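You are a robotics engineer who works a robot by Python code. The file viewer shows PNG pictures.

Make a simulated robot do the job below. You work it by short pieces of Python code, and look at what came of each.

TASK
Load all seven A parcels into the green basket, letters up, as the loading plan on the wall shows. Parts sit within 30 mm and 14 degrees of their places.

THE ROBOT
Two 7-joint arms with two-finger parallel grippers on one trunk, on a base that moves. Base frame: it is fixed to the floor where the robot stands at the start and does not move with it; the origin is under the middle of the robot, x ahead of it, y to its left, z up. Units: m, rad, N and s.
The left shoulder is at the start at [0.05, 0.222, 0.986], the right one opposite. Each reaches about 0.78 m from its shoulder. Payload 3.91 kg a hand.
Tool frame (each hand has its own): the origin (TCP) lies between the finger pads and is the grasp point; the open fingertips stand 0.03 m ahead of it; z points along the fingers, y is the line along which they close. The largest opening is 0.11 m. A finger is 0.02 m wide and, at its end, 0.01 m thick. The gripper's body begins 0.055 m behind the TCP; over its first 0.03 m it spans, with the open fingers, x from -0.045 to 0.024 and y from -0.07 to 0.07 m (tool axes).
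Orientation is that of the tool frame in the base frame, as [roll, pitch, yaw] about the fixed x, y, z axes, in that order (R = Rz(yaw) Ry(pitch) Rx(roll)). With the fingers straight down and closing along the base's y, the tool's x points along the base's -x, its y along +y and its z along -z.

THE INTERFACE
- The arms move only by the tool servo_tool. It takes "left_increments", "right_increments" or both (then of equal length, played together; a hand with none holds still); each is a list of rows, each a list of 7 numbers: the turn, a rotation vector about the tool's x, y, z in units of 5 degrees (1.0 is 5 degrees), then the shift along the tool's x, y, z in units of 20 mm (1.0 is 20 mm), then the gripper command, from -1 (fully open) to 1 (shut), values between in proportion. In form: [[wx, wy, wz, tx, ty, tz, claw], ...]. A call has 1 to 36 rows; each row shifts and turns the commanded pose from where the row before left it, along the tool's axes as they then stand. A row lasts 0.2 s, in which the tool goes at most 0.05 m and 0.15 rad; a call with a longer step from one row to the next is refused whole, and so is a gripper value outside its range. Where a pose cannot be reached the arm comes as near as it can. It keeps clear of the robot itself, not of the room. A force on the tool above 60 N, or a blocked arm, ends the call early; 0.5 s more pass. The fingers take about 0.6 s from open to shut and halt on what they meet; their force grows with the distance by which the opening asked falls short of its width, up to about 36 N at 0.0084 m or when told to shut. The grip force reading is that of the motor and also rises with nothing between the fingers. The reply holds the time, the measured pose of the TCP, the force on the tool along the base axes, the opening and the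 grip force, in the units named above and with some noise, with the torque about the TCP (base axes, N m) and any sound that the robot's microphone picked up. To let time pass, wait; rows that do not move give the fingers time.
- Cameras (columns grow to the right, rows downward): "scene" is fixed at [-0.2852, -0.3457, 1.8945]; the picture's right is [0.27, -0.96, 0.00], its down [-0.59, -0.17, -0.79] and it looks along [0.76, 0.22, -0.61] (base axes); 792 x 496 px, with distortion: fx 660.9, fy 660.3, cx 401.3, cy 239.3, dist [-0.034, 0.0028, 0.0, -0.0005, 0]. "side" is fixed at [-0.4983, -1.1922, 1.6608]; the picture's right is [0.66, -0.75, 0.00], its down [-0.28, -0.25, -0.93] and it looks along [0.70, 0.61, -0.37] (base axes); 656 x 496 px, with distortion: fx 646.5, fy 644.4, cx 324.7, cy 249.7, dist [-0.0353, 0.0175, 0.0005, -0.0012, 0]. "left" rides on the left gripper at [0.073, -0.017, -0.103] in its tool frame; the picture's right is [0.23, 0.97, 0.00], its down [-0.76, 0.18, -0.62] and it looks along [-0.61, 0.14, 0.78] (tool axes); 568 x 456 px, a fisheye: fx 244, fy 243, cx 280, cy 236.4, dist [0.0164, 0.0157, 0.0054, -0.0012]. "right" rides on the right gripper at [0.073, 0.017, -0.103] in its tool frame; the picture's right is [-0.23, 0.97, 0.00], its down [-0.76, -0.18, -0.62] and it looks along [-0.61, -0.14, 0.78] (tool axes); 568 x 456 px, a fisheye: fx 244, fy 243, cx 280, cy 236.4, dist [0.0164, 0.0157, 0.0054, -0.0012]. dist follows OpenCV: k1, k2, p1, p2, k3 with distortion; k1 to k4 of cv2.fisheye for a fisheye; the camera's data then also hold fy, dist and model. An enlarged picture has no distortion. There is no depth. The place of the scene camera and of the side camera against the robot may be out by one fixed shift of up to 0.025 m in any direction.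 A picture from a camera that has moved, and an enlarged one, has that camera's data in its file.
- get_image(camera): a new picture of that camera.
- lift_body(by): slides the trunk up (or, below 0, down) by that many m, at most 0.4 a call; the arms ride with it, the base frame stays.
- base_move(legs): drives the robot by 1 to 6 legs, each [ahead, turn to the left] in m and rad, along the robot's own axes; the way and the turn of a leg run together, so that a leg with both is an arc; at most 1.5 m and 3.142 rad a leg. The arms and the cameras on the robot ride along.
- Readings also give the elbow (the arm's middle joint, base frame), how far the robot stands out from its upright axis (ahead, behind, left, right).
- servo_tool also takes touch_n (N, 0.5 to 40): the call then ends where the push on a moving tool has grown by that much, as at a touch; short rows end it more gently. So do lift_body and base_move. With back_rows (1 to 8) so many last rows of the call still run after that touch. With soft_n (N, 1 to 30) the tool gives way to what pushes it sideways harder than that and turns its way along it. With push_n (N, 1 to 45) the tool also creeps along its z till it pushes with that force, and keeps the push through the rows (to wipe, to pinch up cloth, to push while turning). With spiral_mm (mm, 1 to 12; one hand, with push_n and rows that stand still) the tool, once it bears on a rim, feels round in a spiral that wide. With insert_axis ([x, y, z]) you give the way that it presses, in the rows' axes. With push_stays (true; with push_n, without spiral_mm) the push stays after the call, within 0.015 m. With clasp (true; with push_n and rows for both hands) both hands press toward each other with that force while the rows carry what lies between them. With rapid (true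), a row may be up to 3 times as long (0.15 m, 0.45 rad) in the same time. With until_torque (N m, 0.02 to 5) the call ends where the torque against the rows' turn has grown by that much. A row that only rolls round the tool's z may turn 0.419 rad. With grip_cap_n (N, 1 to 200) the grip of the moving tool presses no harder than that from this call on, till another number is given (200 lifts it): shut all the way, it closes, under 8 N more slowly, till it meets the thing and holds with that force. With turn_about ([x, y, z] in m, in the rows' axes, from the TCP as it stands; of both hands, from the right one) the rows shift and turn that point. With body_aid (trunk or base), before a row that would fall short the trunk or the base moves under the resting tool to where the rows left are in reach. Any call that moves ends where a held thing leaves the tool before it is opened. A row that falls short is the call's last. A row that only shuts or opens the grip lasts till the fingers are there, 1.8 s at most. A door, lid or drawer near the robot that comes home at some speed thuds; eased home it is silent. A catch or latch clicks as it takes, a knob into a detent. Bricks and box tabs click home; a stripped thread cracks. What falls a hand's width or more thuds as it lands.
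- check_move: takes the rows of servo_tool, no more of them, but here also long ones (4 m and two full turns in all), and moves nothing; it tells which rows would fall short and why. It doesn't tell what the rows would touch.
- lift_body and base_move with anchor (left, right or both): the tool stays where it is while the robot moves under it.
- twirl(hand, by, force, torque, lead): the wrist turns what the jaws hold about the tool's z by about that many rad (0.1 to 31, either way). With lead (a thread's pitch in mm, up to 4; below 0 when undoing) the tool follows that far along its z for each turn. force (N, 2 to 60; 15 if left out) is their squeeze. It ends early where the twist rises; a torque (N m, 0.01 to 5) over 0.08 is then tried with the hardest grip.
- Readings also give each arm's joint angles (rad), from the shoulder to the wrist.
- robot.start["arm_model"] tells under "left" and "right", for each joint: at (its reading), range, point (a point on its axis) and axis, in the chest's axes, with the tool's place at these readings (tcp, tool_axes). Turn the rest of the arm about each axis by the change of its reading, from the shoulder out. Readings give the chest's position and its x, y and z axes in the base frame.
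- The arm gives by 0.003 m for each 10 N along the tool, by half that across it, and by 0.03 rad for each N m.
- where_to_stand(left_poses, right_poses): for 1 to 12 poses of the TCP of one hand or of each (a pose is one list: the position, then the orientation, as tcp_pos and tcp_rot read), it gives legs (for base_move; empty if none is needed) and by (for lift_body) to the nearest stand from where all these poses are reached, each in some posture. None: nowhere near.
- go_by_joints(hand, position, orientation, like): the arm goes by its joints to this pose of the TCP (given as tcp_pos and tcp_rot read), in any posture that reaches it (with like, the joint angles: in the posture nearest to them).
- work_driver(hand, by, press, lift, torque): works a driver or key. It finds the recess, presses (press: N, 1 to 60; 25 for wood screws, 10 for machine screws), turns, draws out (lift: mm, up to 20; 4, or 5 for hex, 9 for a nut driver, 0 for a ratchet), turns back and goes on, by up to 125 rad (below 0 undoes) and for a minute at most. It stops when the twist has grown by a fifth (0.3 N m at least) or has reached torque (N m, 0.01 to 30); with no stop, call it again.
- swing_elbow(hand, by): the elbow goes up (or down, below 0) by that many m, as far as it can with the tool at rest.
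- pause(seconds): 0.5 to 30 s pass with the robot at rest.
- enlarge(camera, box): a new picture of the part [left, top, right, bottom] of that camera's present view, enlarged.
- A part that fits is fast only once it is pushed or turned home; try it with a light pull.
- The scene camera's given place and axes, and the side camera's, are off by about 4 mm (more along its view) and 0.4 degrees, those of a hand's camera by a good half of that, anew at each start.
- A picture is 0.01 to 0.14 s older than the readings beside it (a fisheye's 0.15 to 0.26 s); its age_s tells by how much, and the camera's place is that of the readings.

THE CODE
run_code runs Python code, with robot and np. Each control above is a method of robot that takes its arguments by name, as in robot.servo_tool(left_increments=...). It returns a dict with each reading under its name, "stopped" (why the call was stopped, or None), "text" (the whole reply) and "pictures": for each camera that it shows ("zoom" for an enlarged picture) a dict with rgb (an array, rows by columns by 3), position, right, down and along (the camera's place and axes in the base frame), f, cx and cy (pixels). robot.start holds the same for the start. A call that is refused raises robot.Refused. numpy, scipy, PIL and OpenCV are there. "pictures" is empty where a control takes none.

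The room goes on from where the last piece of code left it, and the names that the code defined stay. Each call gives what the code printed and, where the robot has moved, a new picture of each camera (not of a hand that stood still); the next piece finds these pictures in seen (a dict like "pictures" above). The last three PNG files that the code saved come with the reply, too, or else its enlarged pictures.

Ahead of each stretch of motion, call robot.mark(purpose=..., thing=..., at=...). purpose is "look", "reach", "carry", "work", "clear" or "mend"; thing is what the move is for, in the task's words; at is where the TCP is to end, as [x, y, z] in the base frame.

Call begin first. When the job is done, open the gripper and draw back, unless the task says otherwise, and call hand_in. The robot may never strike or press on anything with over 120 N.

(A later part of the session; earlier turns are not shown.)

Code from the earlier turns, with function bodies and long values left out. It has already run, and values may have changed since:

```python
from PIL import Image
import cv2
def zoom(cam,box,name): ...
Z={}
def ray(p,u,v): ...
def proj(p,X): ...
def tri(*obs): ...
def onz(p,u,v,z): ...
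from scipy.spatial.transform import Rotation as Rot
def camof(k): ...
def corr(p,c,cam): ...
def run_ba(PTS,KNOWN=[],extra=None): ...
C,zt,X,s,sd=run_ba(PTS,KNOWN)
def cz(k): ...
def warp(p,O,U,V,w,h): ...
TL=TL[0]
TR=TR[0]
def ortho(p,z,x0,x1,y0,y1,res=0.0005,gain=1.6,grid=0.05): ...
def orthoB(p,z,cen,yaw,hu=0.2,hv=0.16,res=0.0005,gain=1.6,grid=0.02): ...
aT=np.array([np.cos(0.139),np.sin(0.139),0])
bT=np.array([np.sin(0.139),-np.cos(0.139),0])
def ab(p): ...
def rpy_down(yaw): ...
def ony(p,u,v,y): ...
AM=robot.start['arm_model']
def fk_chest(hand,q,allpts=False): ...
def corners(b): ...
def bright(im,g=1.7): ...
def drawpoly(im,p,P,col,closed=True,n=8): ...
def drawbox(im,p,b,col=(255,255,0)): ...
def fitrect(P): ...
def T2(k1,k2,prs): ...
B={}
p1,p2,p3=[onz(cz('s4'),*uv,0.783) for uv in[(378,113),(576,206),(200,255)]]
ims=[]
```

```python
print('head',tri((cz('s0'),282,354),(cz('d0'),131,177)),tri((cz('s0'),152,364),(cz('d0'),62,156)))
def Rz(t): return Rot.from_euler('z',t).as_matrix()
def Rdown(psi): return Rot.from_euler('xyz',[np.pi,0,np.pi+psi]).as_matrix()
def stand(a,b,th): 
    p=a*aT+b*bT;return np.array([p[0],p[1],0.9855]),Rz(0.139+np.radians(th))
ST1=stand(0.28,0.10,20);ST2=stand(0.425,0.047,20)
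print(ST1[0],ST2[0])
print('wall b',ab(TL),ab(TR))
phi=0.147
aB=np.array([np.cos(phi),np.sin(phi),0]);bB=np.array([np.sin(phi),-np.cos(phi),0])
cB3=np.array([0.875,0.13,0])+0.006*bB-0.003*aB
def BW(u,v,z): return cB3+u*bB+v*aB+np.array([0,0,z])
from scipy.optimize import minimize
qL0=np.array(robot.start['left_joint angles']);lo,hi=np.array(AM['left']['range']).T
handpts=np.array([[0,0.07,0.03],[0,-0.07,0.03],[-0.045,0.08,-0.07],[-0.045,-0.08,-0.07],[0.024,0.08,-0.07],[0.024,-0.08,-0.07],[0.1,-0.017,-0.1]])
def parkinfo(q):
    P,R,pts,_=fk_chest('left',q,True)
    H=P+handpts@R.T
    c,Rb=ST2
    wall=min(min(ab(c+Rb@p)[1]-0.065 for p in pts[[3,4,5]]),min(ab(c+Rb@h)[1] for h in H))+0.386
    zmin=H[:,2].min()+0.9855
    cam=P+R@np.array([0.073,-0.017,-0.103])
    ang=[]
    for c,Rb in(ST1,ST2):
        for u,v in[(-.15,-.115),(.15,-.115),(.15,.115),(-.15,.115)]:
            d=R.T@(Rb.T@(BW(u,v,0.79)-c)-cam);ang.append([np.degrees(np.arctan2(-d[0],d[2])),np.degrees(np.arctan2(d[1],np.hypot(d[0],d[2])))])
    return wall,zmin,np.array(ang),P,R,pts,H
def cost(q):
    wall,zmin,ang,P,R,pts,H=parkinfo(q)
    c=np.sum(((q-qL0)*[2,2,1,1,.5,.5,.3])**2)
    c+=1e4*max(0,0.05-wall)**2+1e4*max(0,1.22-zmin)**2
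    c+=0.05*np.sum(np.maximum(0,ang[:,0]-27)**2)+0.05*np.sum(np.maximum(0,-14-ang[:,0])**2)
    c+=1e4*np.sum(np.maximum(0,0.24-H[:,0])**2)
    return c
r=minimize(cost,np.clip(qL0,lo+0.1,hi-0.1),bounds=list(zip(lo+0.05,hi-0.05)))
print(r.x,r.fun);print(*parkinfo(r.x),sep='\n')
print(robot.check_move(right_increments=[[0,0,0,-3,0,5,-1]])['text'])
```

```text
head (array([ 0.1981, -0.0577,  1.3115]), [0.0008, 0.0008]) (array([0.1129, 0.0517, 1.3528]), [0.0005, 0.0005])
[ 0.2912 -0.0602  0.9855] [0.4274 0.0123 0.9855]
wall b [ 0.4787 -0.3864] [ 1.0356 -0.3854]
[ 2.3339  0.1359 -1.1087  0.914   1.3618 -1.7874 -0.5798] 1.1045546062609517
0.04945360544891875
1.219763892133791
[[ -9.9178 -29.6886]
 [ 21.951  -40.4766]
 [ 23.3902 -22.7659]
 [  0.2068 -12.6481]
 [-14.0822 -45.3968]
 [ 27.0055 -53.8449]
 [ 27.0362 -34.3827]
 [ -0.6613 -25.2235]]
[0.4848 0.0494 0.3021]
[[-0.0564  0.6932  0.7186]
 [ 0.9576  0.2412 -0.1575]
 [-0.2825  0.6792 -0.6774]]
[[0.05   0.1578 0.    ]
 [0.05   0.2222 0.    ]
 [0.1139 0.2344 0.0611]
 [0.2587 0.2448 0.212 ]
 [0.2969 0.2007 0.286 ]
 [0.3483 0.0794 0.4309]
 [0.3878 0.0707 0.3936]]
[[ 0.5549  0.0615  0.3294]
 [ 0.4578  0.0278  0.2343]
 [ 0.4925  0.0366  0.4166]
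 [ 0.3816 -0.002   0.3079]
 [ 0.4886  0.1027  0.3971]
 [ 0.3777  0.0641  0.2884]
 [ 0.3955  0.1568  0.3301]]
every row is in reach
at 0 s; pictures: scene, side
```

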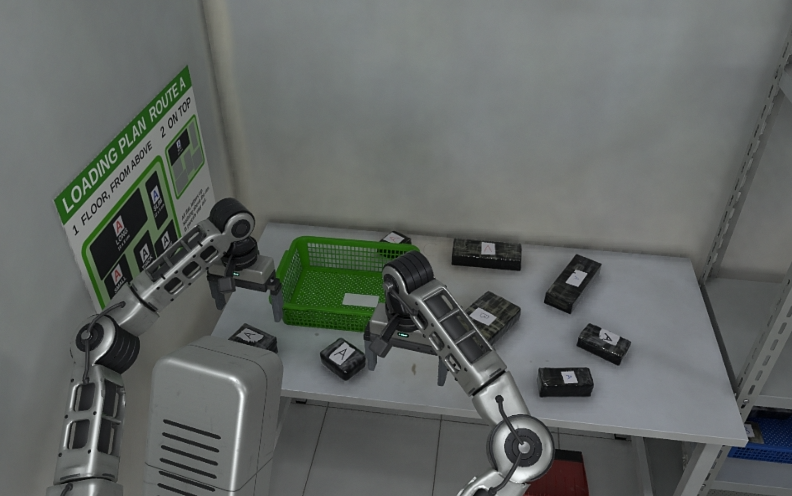

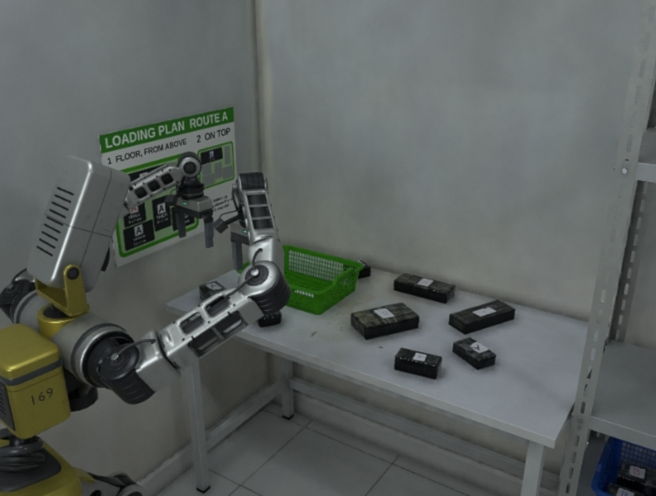

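```python
def cost(q):
    wall,zmin,ang,P,R,pts,H=parkinfo(q)
    c=np.sum(((q-qL0)*[2,2,1,1,.5,.5,.3])**2)
    c+=1e4*max(0,0.055-wall)**2+1e4*max(0,1.24-zmin)**2
    c+=0.05*np.sum(np.maximum(0,ang[:,0]-25)**2)+0.05*np.sum(np.maximum(0,-14-ang[:,0])**2)+0.05*np.sum(np.maximum(0,-44-ang[:,1])**2)
    c+=1e4*np.sum(np.maximum(0,0.29-H[:,0])**2)+1e4*max(0,0.32-pts[5,0])**2
    return c
r=minimize(cost,r.x,bounds=list(zip(lo+0.05,hi-0.05)))
qpark=r.x;print(r.x,r.fun);print(*parkinfo(r.x),sep='\n')
for t in np.linspace(0,1,6):
    P,R,pts,_=fk_chest('left',qL0*(1-t)+qpark*t,True);print(P,pts[3])
def ik(hand,P,R,q0,it=60,qpref=None):
    q=np.array(q0,float)
    for i in range(it):
        p,r,pts,ax=fk_chest(hand,q,True)
        e=np.concatenate([P-p,0.3*Rot.from_matrix(R@r.T).as_rotvec()])
        if np.linalg.norm(e)<1e-5: break
        J=np.vstack([np.cross(ax,p-pts).T,0.3*ax.T])
        act=np.ones(7)
        for k in range(3):
            Ja=J*act
            dq=Ja.T@np.linalg.solve(Ja@Ja.T+1e-4*np.eye(6),e)
            bad=((q<=lo+1e-6)&(dq<0))|((q>=hi-1e-6)&(dq>0))
            if not bad.any(): break
            act[bad]=0
        dq*=min(1,0.2/max(1e-9,np.abs(dq).max()))
        q=np.clip(q+dq,lo,hi)
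    return q,np.linalg.norm(e)
def sim(st,q,way):
    c,Rb=st
    for nm,P,psi in way:
        p0,r0=fk_chest('right',q);p0=c+Rb@p0
        for t in np.linspace(0,1,15)[1:]:
            q,e=ik('right',Rb.T@(p0*(1-t)+np.array(P)*t-c),Rb.T@Rdown(np.radians(sim.psi*(1-t)+psi*t)),q)
        sim.psi=psi
        print(nm,np.round(q,2),round(e,4),'elbow',c+Rb@fk_chest('right',q,True)[2][3])
    return q
def at(n,z): return [B[n][0],B[n][1],z]
def pp(n,psi1,u,v,psi2): return [(n+' up',at(n,0.92),psi1),(n,at(n,0.79),psi1),('up',at(n,0.92),psi1),('over',BW(u,v,0.92),psi2),('place',BW(u,v,0.79),psi2),('over',BW(u,v,0.92),psi2)]
sim.psi=28
q=sim(ST1,robot.start['right_joint angles'],pp('NARROW',-111,-.082,-.068,-81.6)+pp('SQUARE',-118.5,.095,-.06,-81.6)+pp('THICK',-103.6,.011,-.01,-171.6)+pp('SLIM',-73.4,.1,.05,8.4))
q=sim(ST2,q,pp('LONG',-82,-.041,.06,-81.6)+pp('SMALL',-110.6,-.085,-.006,-171.6)+pp('FLAT',-199,-.041,.066,-81.6))
```

```text
[ 2.375   0.1277 -1.0345  0.8835  1.5056 -1.8051 -0.7078] 1.3099440647819487
0.054414149495545294
1.2396883702537878
[[-14.0047 -25.0133]
 [ 16.0781 -31.4844]
 [ 15.457  -14.3224]
 [ -7.4986  -7.4714]
 [-14.0524 -40.3632]
 [ 22.2205 -44.0531]
 [ 19.9136 -25.2183]
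 [ -6.3946 -19.4789]]
[0.4457 0.0291 0.3211]
[[ 0.1562  0.7513  0.6413]
 [ 0.9454  0.0742 -0.3172]
 [-0.2859  0.6558 -0.6987]]
[[0.05   0.1578 0.    ]
 [0.05   0.2222 0.    ]
 [0.1114 0.2336 0.0638]
 [0.249  0.2431 0.2213]
 [0.2827 0.2026 0.2995]
 [0.3239 0.0894 0.4538]
 [0.3592 0.0719 0.4154]]
[[0.5176 0.0247 0.346 ]
 [0.4124 0.0143 0.2542]
 [0.4539 0.0147 0.4353]
 [0.3337 0.0028 0.3304]
 [0.4647 0.0799 0.4156]
 [0.3445 0.068  0.3106]
 [0.3845 0.1541 0.3512]]
[0.525  0.19   0.0533] [0.3038 0.326  0.1175]
[0.5258 0.1573 0.1091] [0.2983 0.3096 0.1405]
[0.518  0.1245 0.1651] [0.2898 0.2931 0.1627]
[0.5017 0.092  0.22  ] [0.2786 0.2764 0.1838]
[0.4774 0.0601 0.2723] [0.2649 0.2597 0.2035]
[0.4457 0.0291 0.3211] [0.249  0.2431 0.2213]
NARROW up [ 2.71  1.49 -2.36  1.04 -1.68  1.91 -1.21] 0.0 elbow [ 0.6038 -0.4802  1.0155]
NARROW [ 2.59  1.64 -2.52  1.15 -1.65  1.61 -1.17] 0.0 elbow [ 0.5874 -0.4916  0.9699]
up [ 2.71  1.49 -2.36  1.04 -1.68  1.91 -1.21] 0.0 elbow [ 0.6039 -0.4802  1.0154]
over [ 1.96 -0.11 -2.06  0.63 -0.92  1.6  -0.58] 0.0 elbow [ 0.659  -0.0598  1.0893]
place [ 1.78 -0.07 -2.14  0.8  -1.    1.33 -0.5 ] 0.0 elbow [ 0.6799 -0.0643  1.0375]
over [ 1.96 -0.11 -2.06  0.63 -0.92  1.6  -0.58] 0.0 elbow [ 0.659  -0.0598  1.0893]
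SQUARE up [ 2.41  0.35 -2.15  1.83 -0.83  1.24  0.53] 0.0 elbow [ 0.655  -0.2153  1.191 ]
SQUARE [ 2.21  0.25 -2.32  1.92 -1.06  0.92  0.66] 0.0 elbow [ 0.6823 -0.1722  1.1477]
up [ 2.41  0.35 -2.15  1.83 -0.83  1.24  0.53] 0.0 elbow [ 0.6549 -0.2153  1.1911]
over [ 2.18  0.49 -2.14  1.36 -1.    1.46 -0.55] 0.0 elbow [ 0.7003 -0.2375  1.1302]
place [ 1.97  0.5  -2.23  1.46 -1.14  1.19 -0.48] 0.0 elbow [ 0.7225 -0.2289  1.0797]
over [ 2.18  0.49 -2.14  1.36 -1.    1.46 -0.55] 0.0 elbow [ 0.7003 -0.2375  1.1302]
THICK up [ 2.08 -0.35 -2.03  0.79 -0.79  1.52  0.15] 0.0 elbow [ 0.598  -0.0141  1.1117]
THICK [ 1.88 -0.35 -2.16  0.92 -0.88  1.25  0.22] 0.0 elbow [ 0.617  -0.0049  1.0593]
up [ 2.08 -0.35 -2.03  0.79 -0.79  1.52  0.15] 0.0 elbow [ 0.598  -0.0141  1.1117]
over [ 2.05  0.07 -2.32  0.73 -0.74  1.52  0.79] 0.0 elbow [ 0.6824 -0.1127  1.1099]
place [ 1.88  0.1  -2.38  0.88 -0.8   1.24  0.85] 0.0 elbow [ 0.702  -0.1132  1.0609]
over [ 2.05  0.07 -2.32  0.73 -0.74  1.52  0.79] 0.0 elbow [ 0.6824 -0.1127  1.1099]
SLIM up [ 2.97  1.61 -2.57  1.62 -1.58  2.01 -1.33] 0.1107 elbow [ 0.5936 -0.4885  0.9817]
SLIM [ 2.38  2.16 -2.02  2.01 -1.86  1.98 -1.48] 0.0 elbow [ 0.4751 -0.506   0.8706]
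up [ 1.65  1.95 -1.19  1.92 -1.43  2.01 -1.38] 0.0 elbow [ 0.4899 -0.5271  0.9858]
over [ 1.74  0.24 -1.35  0.5  -1.72  1.83 -2.54] 0.0 elbow [ 0.719 -0.143  1.038]
place [ 1.5   0.34 -1.38  0.7  -1.75  1.63 -2.45] 0.0 elbow [ 0.7303 -0.1692  0.9678]
over [ 1.74  0.24 -1.35  0.5  -1.72  1.83 -2.54] 0.0 elbow [ 0.719 -0.143  1.038]
LONG up [ 1.73  0.85 -1.32  0.7  -1.79  1.89 -1.39] 0.0 elbow [ 0.858  -0.2491  1.0239]
LONG [ 1.44  0.94 -1.32  0.85 -1.73  1.63 -1.32] 0.0 elbow [ 0.8515 -0.2724  0.9656]
up [ 1.73  0.85 -1.32  0.7  -1.79  1.89 -1.39] 0.0 elbow [ 0.858  -0.2491  1.0239]
over [ 1.65  0.32 -1.27  1.24 -1.6   1.91 -0.3 ] 0.0 elbow [ 0.8647 -0.0927  1.0152]
place [ 1.43  0.37 -1.36  1.34 -1.74  1.69 -0.29] 0.0 elbow [ 0.8672 -0.1079  0.9493]
over [ 1.65  0.32 -1.27  1.24 -1.6   1.91 -0.3 ] 0.0 elbow [ 0.8647 -0.0927  1.0152]
SMALL up [ 1.74  0.25 -1.35  0.39 -1.76  1.83 -0.6 ] 0.0 elbow [ 0.8562 -0.075   1.0405]
SMALL [ 1.49  0.38 -1.35  0.63 -1.77  1.63 -0.48] 0.0 elbow [ 0.8689 -0.1078  0.9682]
up [ 1.74  0.25 -1.35  0.39 -1.76  1.83 -0.6 ] 0.0 elbow [ 0.8562 -0.0751  1.0405]
over [ 1.62  0.22 -1.22  1.38 -1.59  1.93  1.51] 0.0 elbow [ 0.8569 -0.0632  1.008 ]
place [ 1.4   0.27 -1.35  1.47 -1.75  1.72  1.51] 0.0 elbow [ 0.8591 -0.079   0.9399]
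over [ 1.62  0.22 -1.22  1.38 -1.59  1.93  1.51] 0.0 elbow [ 0.8569 -0.0632  1.0079]
FLAT up [ 1.74  1.19 -1.12  0.56 -2.08  1.94  0.11] 0.0 elbow [ 0.8115 -0.3408  1.0158]
FLAT [ 1.28  1.31 -1.12  0.74 -1.74  1.63  0.23] 0.0 elbow [ 0.7892 -0.368   0.9669]
up [ 1.74  1.19 -1.11  0.56 -2.08  1.94  0.11] 0.0 elbow [ 0.8116 -0.3406  1.0156]
over [ 1.63  0.3  -1.22  1.21 -1.65  1.94 -0.33] 0.0 elbow [ 0.8641 -0.0877  1.0086]
place [ 1.4   0.36 -1.31  1.31 -1.78  1.72 -0.31] 0.0 elbow [ 0.8655 -0.1044  0.9417]
over [ 1.63  0.3  -1.22  1.21 -1.65  1.94 -0.33] 0.0 elbow [ 0.8641 -0.0877  1.0086]
at 0 s; pictures: none, as the robot has not moved
```

```python
DZ=0.08
ST1=(ST1[0]*[1,1,0]+[0,0,0.9855+DZ],ST1[1]);ST2=stand(0.435,0.044,20);ST2=(ST2[0]+[0,0,DZ],ST2[1])
def cost(q):
    wall,zmin,ang,P,R,pts,H=parkinfo(q)
    c=np.sum(((q-qL0)*[2,2,1,1,.5,.5,.3])**2)
    c+=1e4*max(0,0.055-wall)**2+1e4*max(0,1.25-zmin-DZ)**2
    c+=0.05*np.sum(np.maximum(0,ang[:,0]-25)**2)+0.05*np.sum(np.maximum(0,-14-ang[:,0])**2)+0.05*np.sum(np.maximum(0,-44-ang[:,1])**2)
    c+=1e4*np.sum(np.maximum(0,0.29-H[:,0])**2)+1e4*max(0,0.32-pts[5,0])**2+1e4*np.sum(np.maximum(0,-0.01-H[:,1])**2)
    return c
r=minimize(cost,qpark,bounds=list(zip(lo+0.05,hi-0.05)))
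qpark=r.x;print(r.x,r.fun);print(*parkinfo(r.x),sep='\n')
Pp,Rp=fk_chest('left',qpark);Pp=Pp+[0,0,0.9855];print(Pp,Rot.from_matrix(Rp).as_euler('xyz'))
def simlegs(legs,p=(0,0,0)):
    x,y,h=p
    for d,t in legs:
        c=d*(np.sinc(t/2/np.pi));x+=c*np.cos(h+t/2);y+=c*np.sin(h+t/2);h+=t
    return np.array([x,y,h])
print(ST1[0],0.139+np.radians(20))
print(simlegs([[0.30,-0.41],[0,0.898]]),simlegs([[0.06,-0.25],[0.21,0],[0.03,0.738]]))
```

```text
[ 2.298   0.0994 -1.2434  0.775   1.5649 -1.9571 -0.2948] 0.9666727289623384
0.05431479237894754
1.1698022128764751
[[ -5.3664 -11.4365]
 [ 14.3051 -30.8508]
 [ 24.6605 -16.4597]
 [  8.806    0.8972]
 [-14.0623 -25.1995]
 [  8.1677 -44.0034]
 [ 21.4424 -28.5715]
 [  3.1238 -10.878 ]]
[0.4896 0.0649 0.2355]
[[-0.4388  0.7799  0.4464]
 [ 0.8515  0.5196 -0.0707]
 [-0.2871  0.349  -0.8921]]
[[0.05   0.1578 0.    ]
 [0.05   0.2222 0.    ]
 [0.1163 0.2311 0.059 ]
 [0.2684 0.2329 0.203 ]
 [0.3205 0.1935 0.271 ]
 [0.4048 0.0784 0.405 ]
 [0.4294 0.0745 0.3559]]
[[ 0.5576  0.0991  0.2332]
 [ 0.4484  0.0264  0.1843]
 [ 0.5405  0.0731  0.3388]
 [ 0.4157 -0.0101  0.2829]
 [ 0.5102  0.1318  0.319 ]
 [ 0.3854  0.0487  0.2631]
 [ 0.3878  0.1482  0.2901]]
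[0.4896 0.0649 1.221 ] [2.7686 0.2912 2.0467]
[ 0.2912 -0.0602  1.0655] 0.4880658503988659
[ 0.2917 -0.0606  0.488 ] [ 0.292  -0.0559  0.488 ]
at 0 s; pictures: none, as the robot has not moved
```

```python
def show(r,keys=('stopped','time','right_tcp_pos','right_tcp_rot','right_force','right_torque','right_finger_gap','right_gripper_force','right_joint angles','right_elbow','left_elbow','chest position')):
    for k in keys: print(k,r.get(k))
robot.mark(purpose='clear',thing='left arm, away from the wall and the basket',at=Pp.tolist())
r=robot.go_by_joints(hand='left',position=Pp.tolist(),orientation=Rot.from_matrix(Rp).as_euler('xyz').tolist(),like=qpark.tolist())
print(r['text'])
if r['stopped'] is None and r['left_elbow'][1]<0.26:
    robot.mark(purpose='reach',thing='NARROW A parcel',at=[0.876,-0.502,0.797])
    r=robot.lift_body(by=DZ)
    r=robot.base_move(legs=[[0.06,-0.265],[0.21,0],[0.03,0.753]])
    print(r['text'])
last=r
```

```text
time: 1.7
left_tcp_pos: [0.4891, 0.0658, 1.221]
left_tcp_rot: [2.767, 0.293, 2.046]
left_force: [-0.4, 0.6, -0.1]
left_torque: [-0.04, -0.02, -0.01]
left_finger_gap: 0.1099
left_gripper_force: 0.1
left_joint angles: [2.367, 0.12, -1.426, 0.784, 1.738, -1.881, -0.297]
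left_elbow: [0.255, 0.2395, 1.2008]
right_tcp_pos: [0.4425, -0.1452, 1.0634]
right_tcp_rot: [-3.141, 0.0, 3.14]
right_force: [-0.3, -0.7, 0.2]
right_torque: [0.0, 0.02, 0.03]
right_finger_gap: 0.11
right_gripper_force: 0.1
right_joint angles: [2.093, 0.503, -1.452, 1.361, -1.166, 2.009, -2.162]
right_elbow: [0.2837, -0.3472, 1.1237]
trunk travel left (down, up): [-0.228, 0.255]
robot x, y, heading: [0.0028, -0.0036, -0.001]
stands out: [0.558, 0.293, 0.306, 0.414]
chest position: [-0.0, 0.0005, 0.9859]
chest axes: [[1.0, 0.0, -0.0001], [0.0, 1.0, -0.0002], [0.0001, 0.0002, 1.0]]
time: 8.1
left_tcp_pos: [0.6963, 0.2256, 1.3008]
left_tcp_rot: [2.769, 0.292, 2.533]
left_force: [0.1, -0.4, 1.1]
left_torque: [0.0, -0.01, -0.04]
left_finger_gap: 0.1099
left_gripper_force: 0.0
left_joint angles: [2.367, 0.12, -1.426, 0.787, 1.74, -1.883, -0.291]
left_elbow: [0.4096, 0.2698, 1.2785]
right_tcp_pos: [0.753, 0.0157, 1.1432]
right_tcp_rot: [3.141, 0.001, -2.659]
right_force: [-0.2, 0.3, 0.0]
right_torque: [0.02, -0.04, 0.04]
right_finger_gap: 0.11
right_gripper_force: 0.0
right_joint angles: [2.093, 0.503, -1.452, 1.358, -1.166, 2.011, -2.164]
right_elbow: [0.7058, -0.2362, 1.203]
trunk travel left (down, up): [-0.308, 0.174]
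robot x, y, heading: [0.2898, -0.056, 0.481]
stands out: [0.557, 0.293, 0.306, 0.414]
chest position: [0.294, -0.0593, 1.066]
chest axes: [[0.8852, 0.4652, 0.0], [-0.4652, 0.8852, -0.0001], [0.0, 0.0001, 1.0]]
at 8 s; pictures: scene, right, left, side
```

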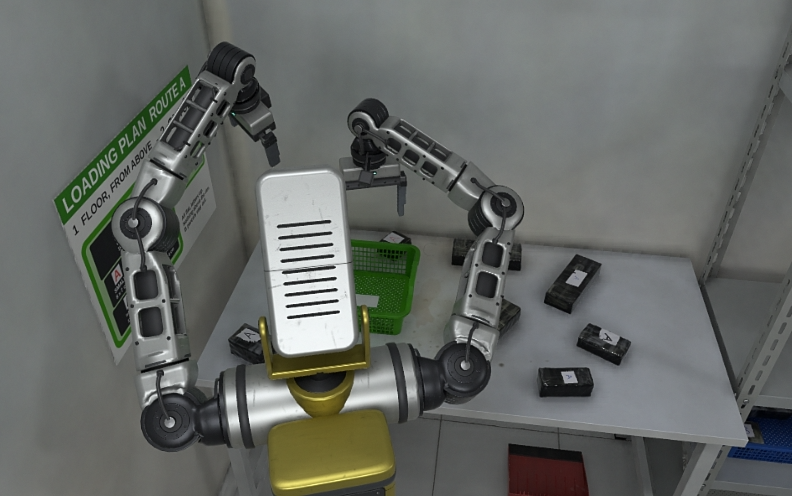

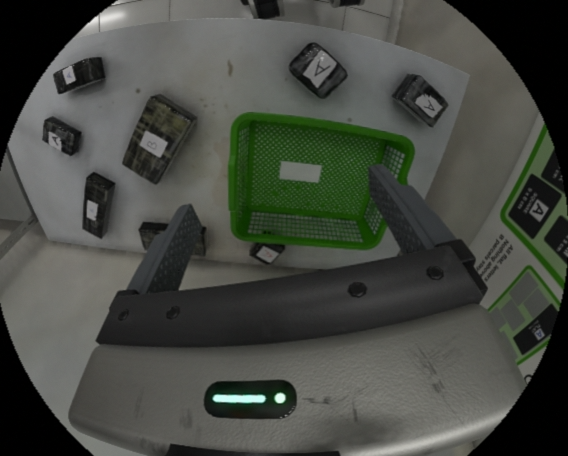

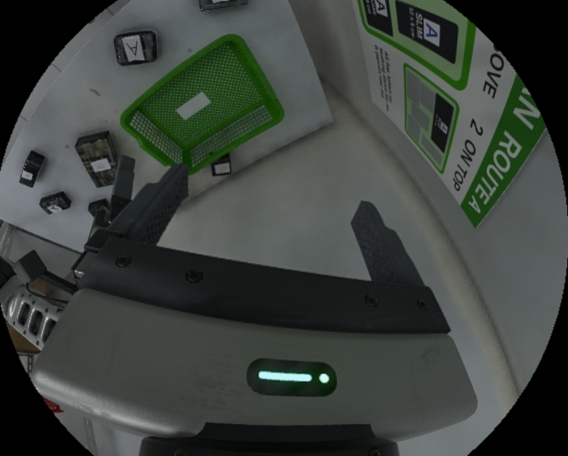

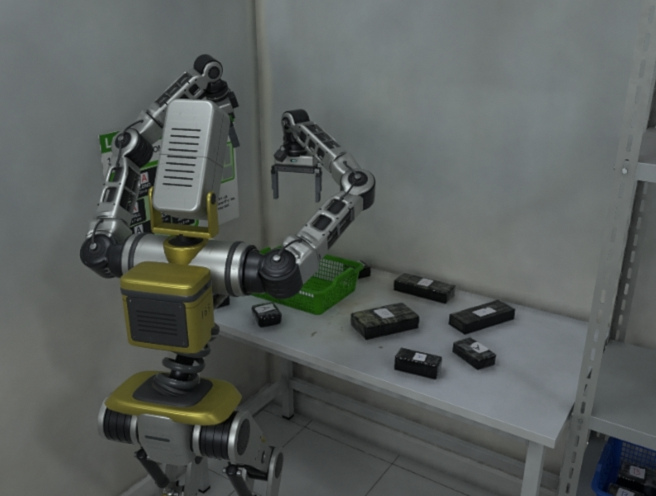

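```python
Z['r10']=zoom('right',[220,95,425,275],'z1.png')
Z['l10']=zoom('left',[110,20,295,185],'z2.png')
rows=[]
for zz in [0.754,0.838]:
    rows.append(np.hstack([orthoB(cz(k),zz,cB3,phi) for k in ['r10','l10']]))
Image.fromarray(np.vstack(rows)).save('z3.png')
```

```text
at 8 s; pictures: z1.png, z2.png, z3.png
```

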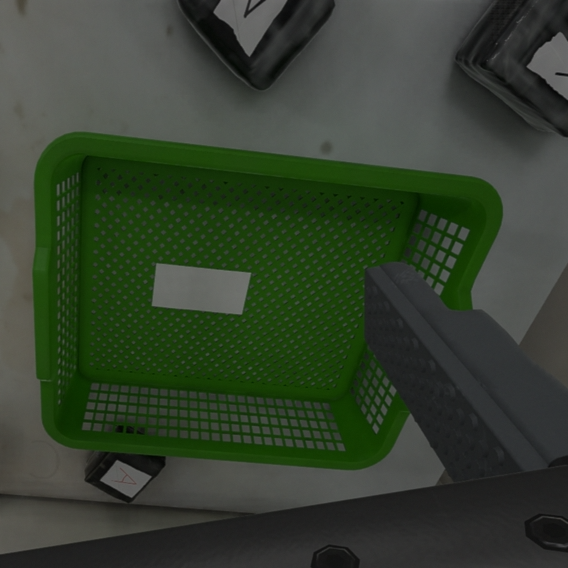

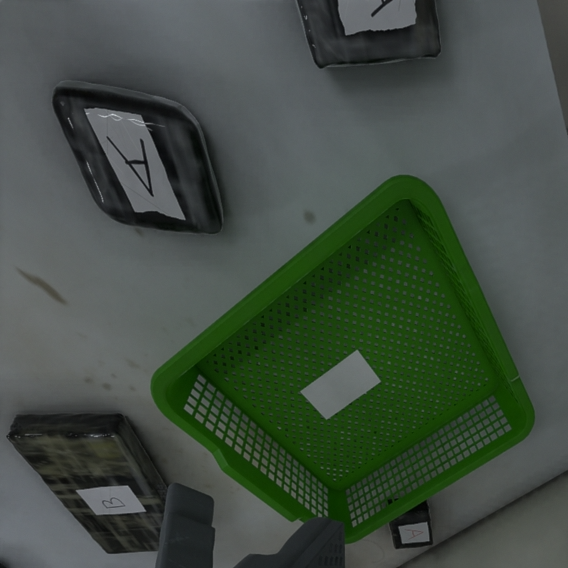

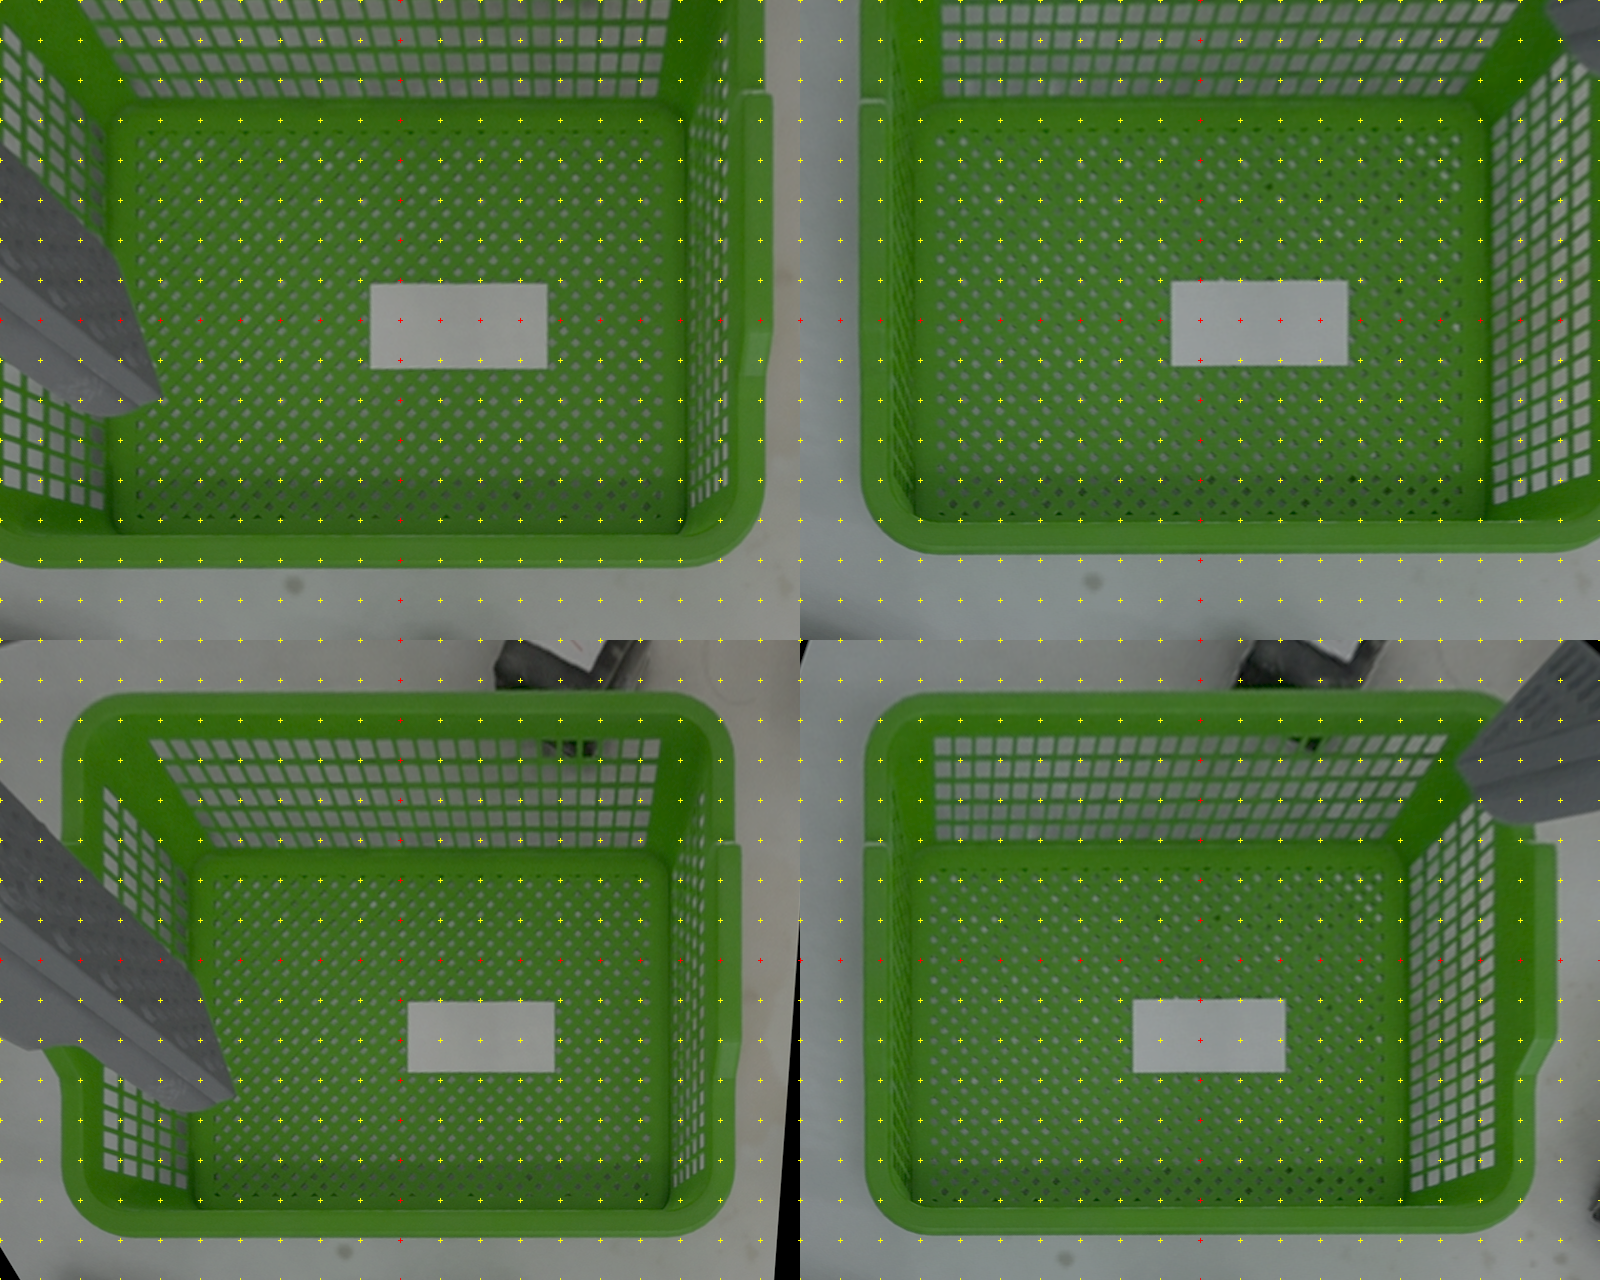

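```python
cB3=cB3-0.0015*aB
Z['s10']=zoom('scene',[335,150,425,225],'z1.png')
Z['d10']=zoom('side',[262,150,335,210],'z1.png')
def pose(r,h='right'): return np.array(r[h+'_tcp_pos']),Rot.from_euler('xyz',r[h+'_tcp_rot']).as_matrix()
P,R=pose(last)
ims=[]
for k in['s10','d10']:
    res=0.00025
    im=bright(warp(cz(k),P+R@[0.01,0.1,-0.11],-R[:,1]*res,R[:,2]*res,800,600))
    for y in range(0,800,40):
        for z in range(0,600,40): cv2.drawMarker(im,(y,z),(255,0,0) if y==400 or z==440 else(255,255,0),cv2.MARKER_CROSS,4,1)
    ims.append(im)
Image.fromarray(np.hstack(ims)).save('z1.png')
def zat(cam,X,half,key,pic=None):
    p=pic or robot.get_image(camera=cam)['pictures'][cam]
    u,v=proj(corr(p,C[cam],cam),X)[0];H,W=p['rgb'].shape[:2]
    box=[int(max(0,u-half)),int(max(0,v-half)),int(min(W,u+half)),int(min(H,v+half))]
    Z[key]=robot.enlarge(camera=cam,box=box)['pictures']['zoom'];return cz(key)
def tile(ims,n=3):
    h=max(i.shape[0] for i in ims);w=max(i.shape[1] for i in ims)
    ims=[np.pad(i,((0,h-i.shape[0]),(0,w-i.shape[1]),(0,0))) for i in ims]
    while len(ims)%n: ims.append(np.zeros_like(ims[0]))
    return np.vstack([np.hstack(ims[i:i+n]) for i in range(0,len(ims),n)])
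ims=[]
for cam,n,h in[('right','SMALL',28),('left','SMALL',22),('right','SQUARE',38),('right','THICK',38),('right','NARROW',26),('left','NARROW',22)]:
    p=zat(cam,at(n,0.77),h,cam[0]+'_'+n);im=bright(p['rgb']);drawbox(im,p,B[n]);ims.append(im)
Image.fromarray(tile(ims)).save('z2.png')
```

```text
at 8 s; pictures: z1.png, z2.png
```

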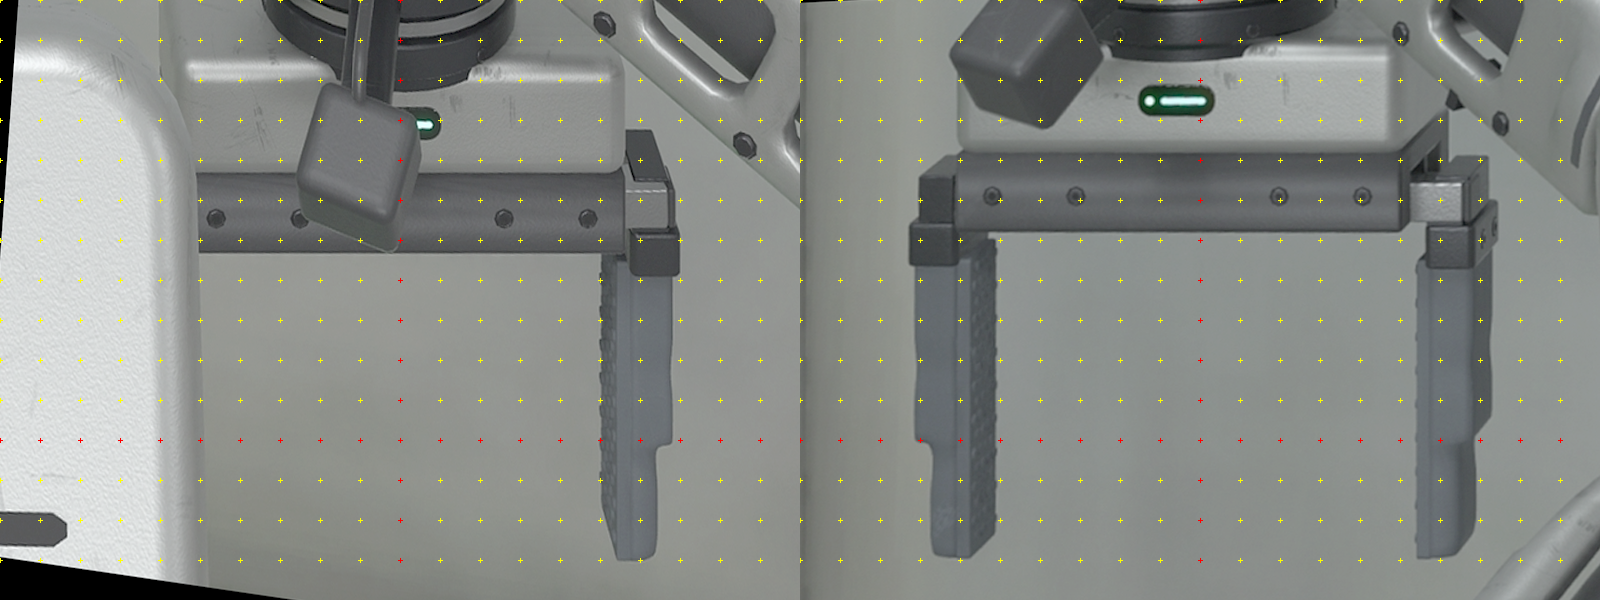

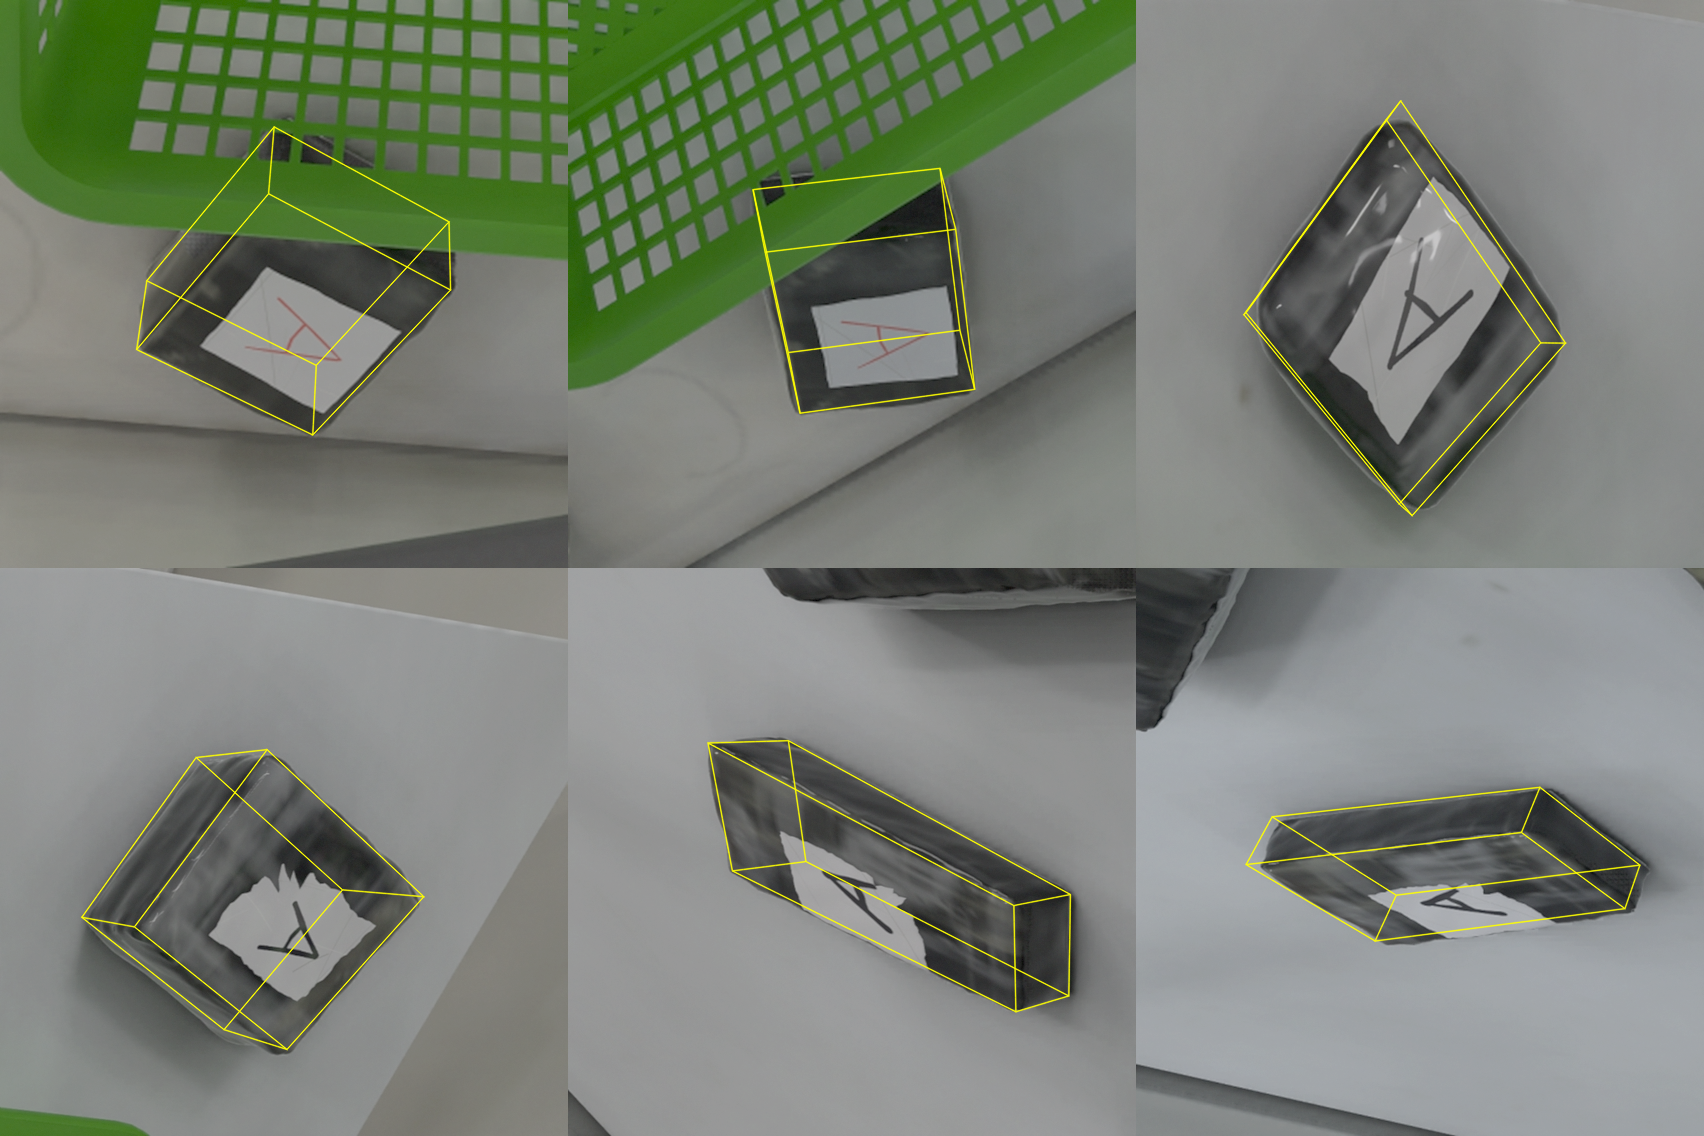

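```python
from scipy.ndimage import gaussian_filter1d
def claw(gap): return float(np.clip(1-2*gap/0.11,-1,1))
state={'psi':np.degrees(-2.659+np.pi),'claw':-1.0}
def cur_psi(r):
    P,R=pose(r);a=np.degrees(np.arctan2(-R[0,1],R[1,1]))
    return a+360*np.round((state['psi']-a)/360)
def make_rows(r,way,vmax=0.045,wmax=0.135,acc=0.014,rad=0.04,vend=0.006):
    """way: list of (pos, psi_deg, claw); corners are rounded, speed ramps up and down"""
    P0,R0=pose(r);psi0=cur_psi(r)
    E0=Rot.from_matrix(R0@Rdown(np.radians(psi0)).T).as_rotvec()
    W=[np.r_[P0,np.radians(psi0),state['claw']]]+[np.r_[w[0],np.radians(w[1]),w[2]] for w in way]
    k=vmax/wmax
    def L(d): return max(np.linalg.norm(d[:3]),abs(d[3])*k,1e-6)
    D=[W[0]]
    def line(a,b):
        for t in np.linspace(0,1,max(2,int(L(b-a)/0.0005)))[1:]: D.append(a*(1-t)+b*t)
    for i in range(1,len(W)-1):
        l0,l1=L(W[i]-W[i-1]),L(W[i+1]-W[i]);rr=way[i-1][3] if len(way[i-1])>3 else rad
        a=W[i]+(W[i-1]-W[i])*min(rr/l0,0.5 if i>1 else 0.9);b=W[i]+(W[i+1]-W[i])*min(rr/l1,0.5 if i<len(W)-2 else 0.9)
        line(D[-1],a)
        for t in np.linspace(0,1,120)[1:]: D.append((1-t)**2*a+2*t*(1-t)*W[i]+t*t*b)
    line(D[-1],W[-1]);D=np.array(D)
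    ds=np.array([L(d) for d in np.diff(D,axis=0)]);s=np.r_[0,np.cumsum(ds)];sm=(s[1:]+s[:-1])/2
    v=np.minimum(vmax,np.minimum(np.sqrt(0.008**2+2*acc*sm),np.sqrt(vend**2+2*acc*0.6*(s[-1]-sm))))
    t=np.r_[0,np.cumsum(ds/v)];n=max(1,int(np.ceil(t[-1])))
    Q=np.array([np.interp(np.linspace(0,t[-1],n+1),t,D[:,j]) for j in range(5)]).T
    rows=[];Pp,Rp=P0,R0
    for i in range(1,n+1):
        Rn=Rot.from_rotvec(E0*(1-i/n)).as_matrix()@Rdown(Q[i,3])
        rows.append(list(Rot.from_matrix(Rp.T@Rn).as_rotvec()/np.radians(5))+list(Rp.T@(Q[i,:3]-Pp)/0.02)+[float(np.clip(Q[i,4],-1,1))])
        Pp,Rp=Q[i,:3],Rn
    return [[float(x) for x in row] for row in rows],Q
def play(rows,**kw):
    global last
    for i in range(0,len(rows),36):
        last=robot.servo_tool(right_increments=rows[i:i+36],**kw)
        state['claw']=rows[i:i+36][-1][6]
        if last['stopped']: break
        state['psi']-=5*sum(x[2] for x in rows[i:i+36])
    state['psi']=cur_psi(last)
    return last
def go(way,mk={},**kw):
    rows,Q=make_rows(last,way,**mk);return play(rows,**kw)
def chk(way,**mk):
    rows,Q=make_rows(last,way,**{'vmax':0.12,'wmax':0.4,'acc':0.2,**mk});print(len(rows),robot.check_move(right_increments=rows[:36])['text'])
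g=claw(0.095)
chk([(at('NARROW',0.88),-111,g),(at('NARROW',0.792),-111,g,0.001),(at('NARROW',0.90),-111,g),(BW(-.0845,-.067,0.92),-81.6,g),(BW(-.0845,-.067,0.795),-81.6,g)])
rows,Q=make_rows(last,[(at('NARROW',0.90),-111,g),(at('NARROW',0.85),-111,g)]);print(Q)
```

```text
15 every row is in reach
[[ 0.753   0.0157  1.1432  0.4826 -1.    ]
 [ 0.7553  0.0062  1.1387  0.4381 -0.995 ]
 [ 0.7596 -0.0122  1.1301  0.3524 -0.9853]
 [ 0.7659 -0.0389  1.1176  0.2276 -0.9713]
 [ 0.7727 -0.0676  1.1041  0.0938 -0.9562]
 [ 0.7795 -0.0962  1.0907 -0.0401 -0.9411]
 [ 0.7863 -0.1249  1.0772 -0.174  -0.926 ]
 [ 0.7931 -0.1535  1.0638 -0.3078 -0.9109]
 [ 0.7999 -0.1822  1.0503 -0.4417 -0.8958]
 [ 0.8067 -0.2109  1.0369 -0.5756 -0.8807]
 [ 0.8134 -0.2395  1.0234 -0.7094 -0.8657]
 [ 0.8202 -0.2682  1.0099 -0.8433 -0.8506]
 [ 0.827  -0.2969  0.9965 -0.9772 -0.8355]
 [ 0.8338 -0.3255  0.983  -1.111  -0.8204]
 [ 0.8406 -0.3542  0.9696 -1.2449 -0.8053]
 [ 0.8474 -0.3829  0.9561 -1.3788 -0.7902]
 [ 0.8542 -0.4115  0.9427 -1.5126 -0.7751]
 [ 0.861  -0.4402  0.9292 -1.6465 -0.76  ]
 [ 0.8675 -0.4676  0.9164 -1.7746 -0.7456]
 [ 0.8728 -0.49    0.9021 -1.8792 -0.7338]
 [ 0.8753 -0.5008  0.8783 -1.9298 -0.7281]
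 [ 0.8757 -0.5024  0.8601 -1.9373 -0.7273]
 [ 0.8757 -0.5024  0.85   -1.9373 -0.7273]]
at 8 s; pictures: scene, side
```

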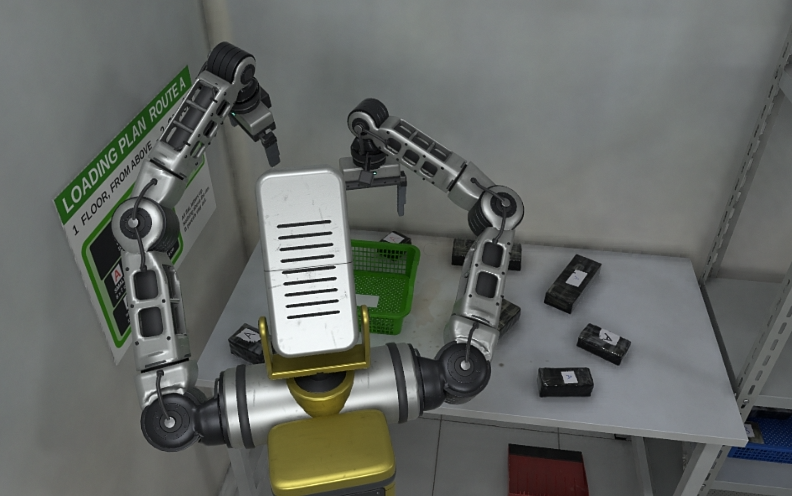

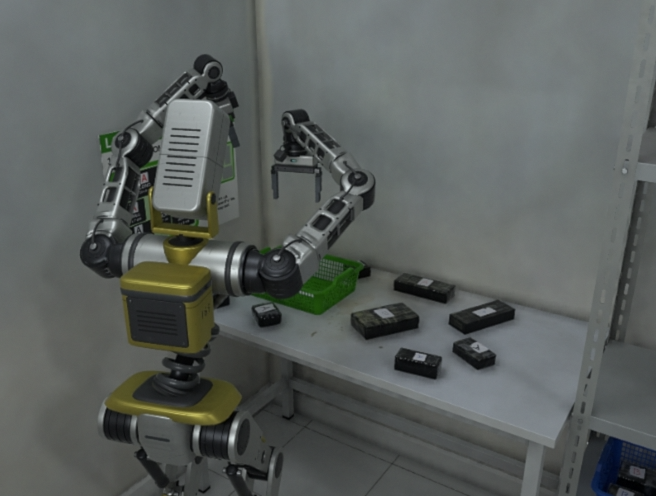

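```python
robot.mark(purpose='reach',thing='NARROW A parcel',at=at('NARROW',0.791))
r=play(rows);show(r);print(state)
def topview(p,b,z=None,hu=0.07,hv=0.08,res=0.00025):
    z=0.752+b[5]*0.6 if z is None else z
    return orthoB(p,z,b[:2],b[2],hu=hu,hv=hv,res=res,grid=0.01,gain=1.8)
p=zat('right',at('NARROW',0.77),95,'r_n2');im=bright(p['rgb']);drawbox(im,p,B['NARROW'])
Image.fromarray(tile([im,topview(p,B['NARROW'])],2)).save('z1.png')
```

```text
stopped None
time 12.9
right_tcp_pos [0.8769, -0.4995, 0.8486]
right_tcp_rot [-3.138, -0.002, 1.206]
right_force [-0.2, -0.1, -0.6]
right_torque [0.01, -0.02, 0.0]
right_finger_gap 0.0949
right_gripper_force 0.0
right_joint angles [2.03, 1.607, -2.105, 1.157, -1.552, 1.499, -1.166]
right_elbow [0.5888, -0.4899, 1.058]
left_elbow [0.4096, 0.2698, 1.2785]
chest position [0.294, -0.0594, 1.0659]
{'psi': np.float64(-110.90087821795005), 'claw': -0.7272727272727273}
at 13 s; pictures: scene, right, side, z1.png
```

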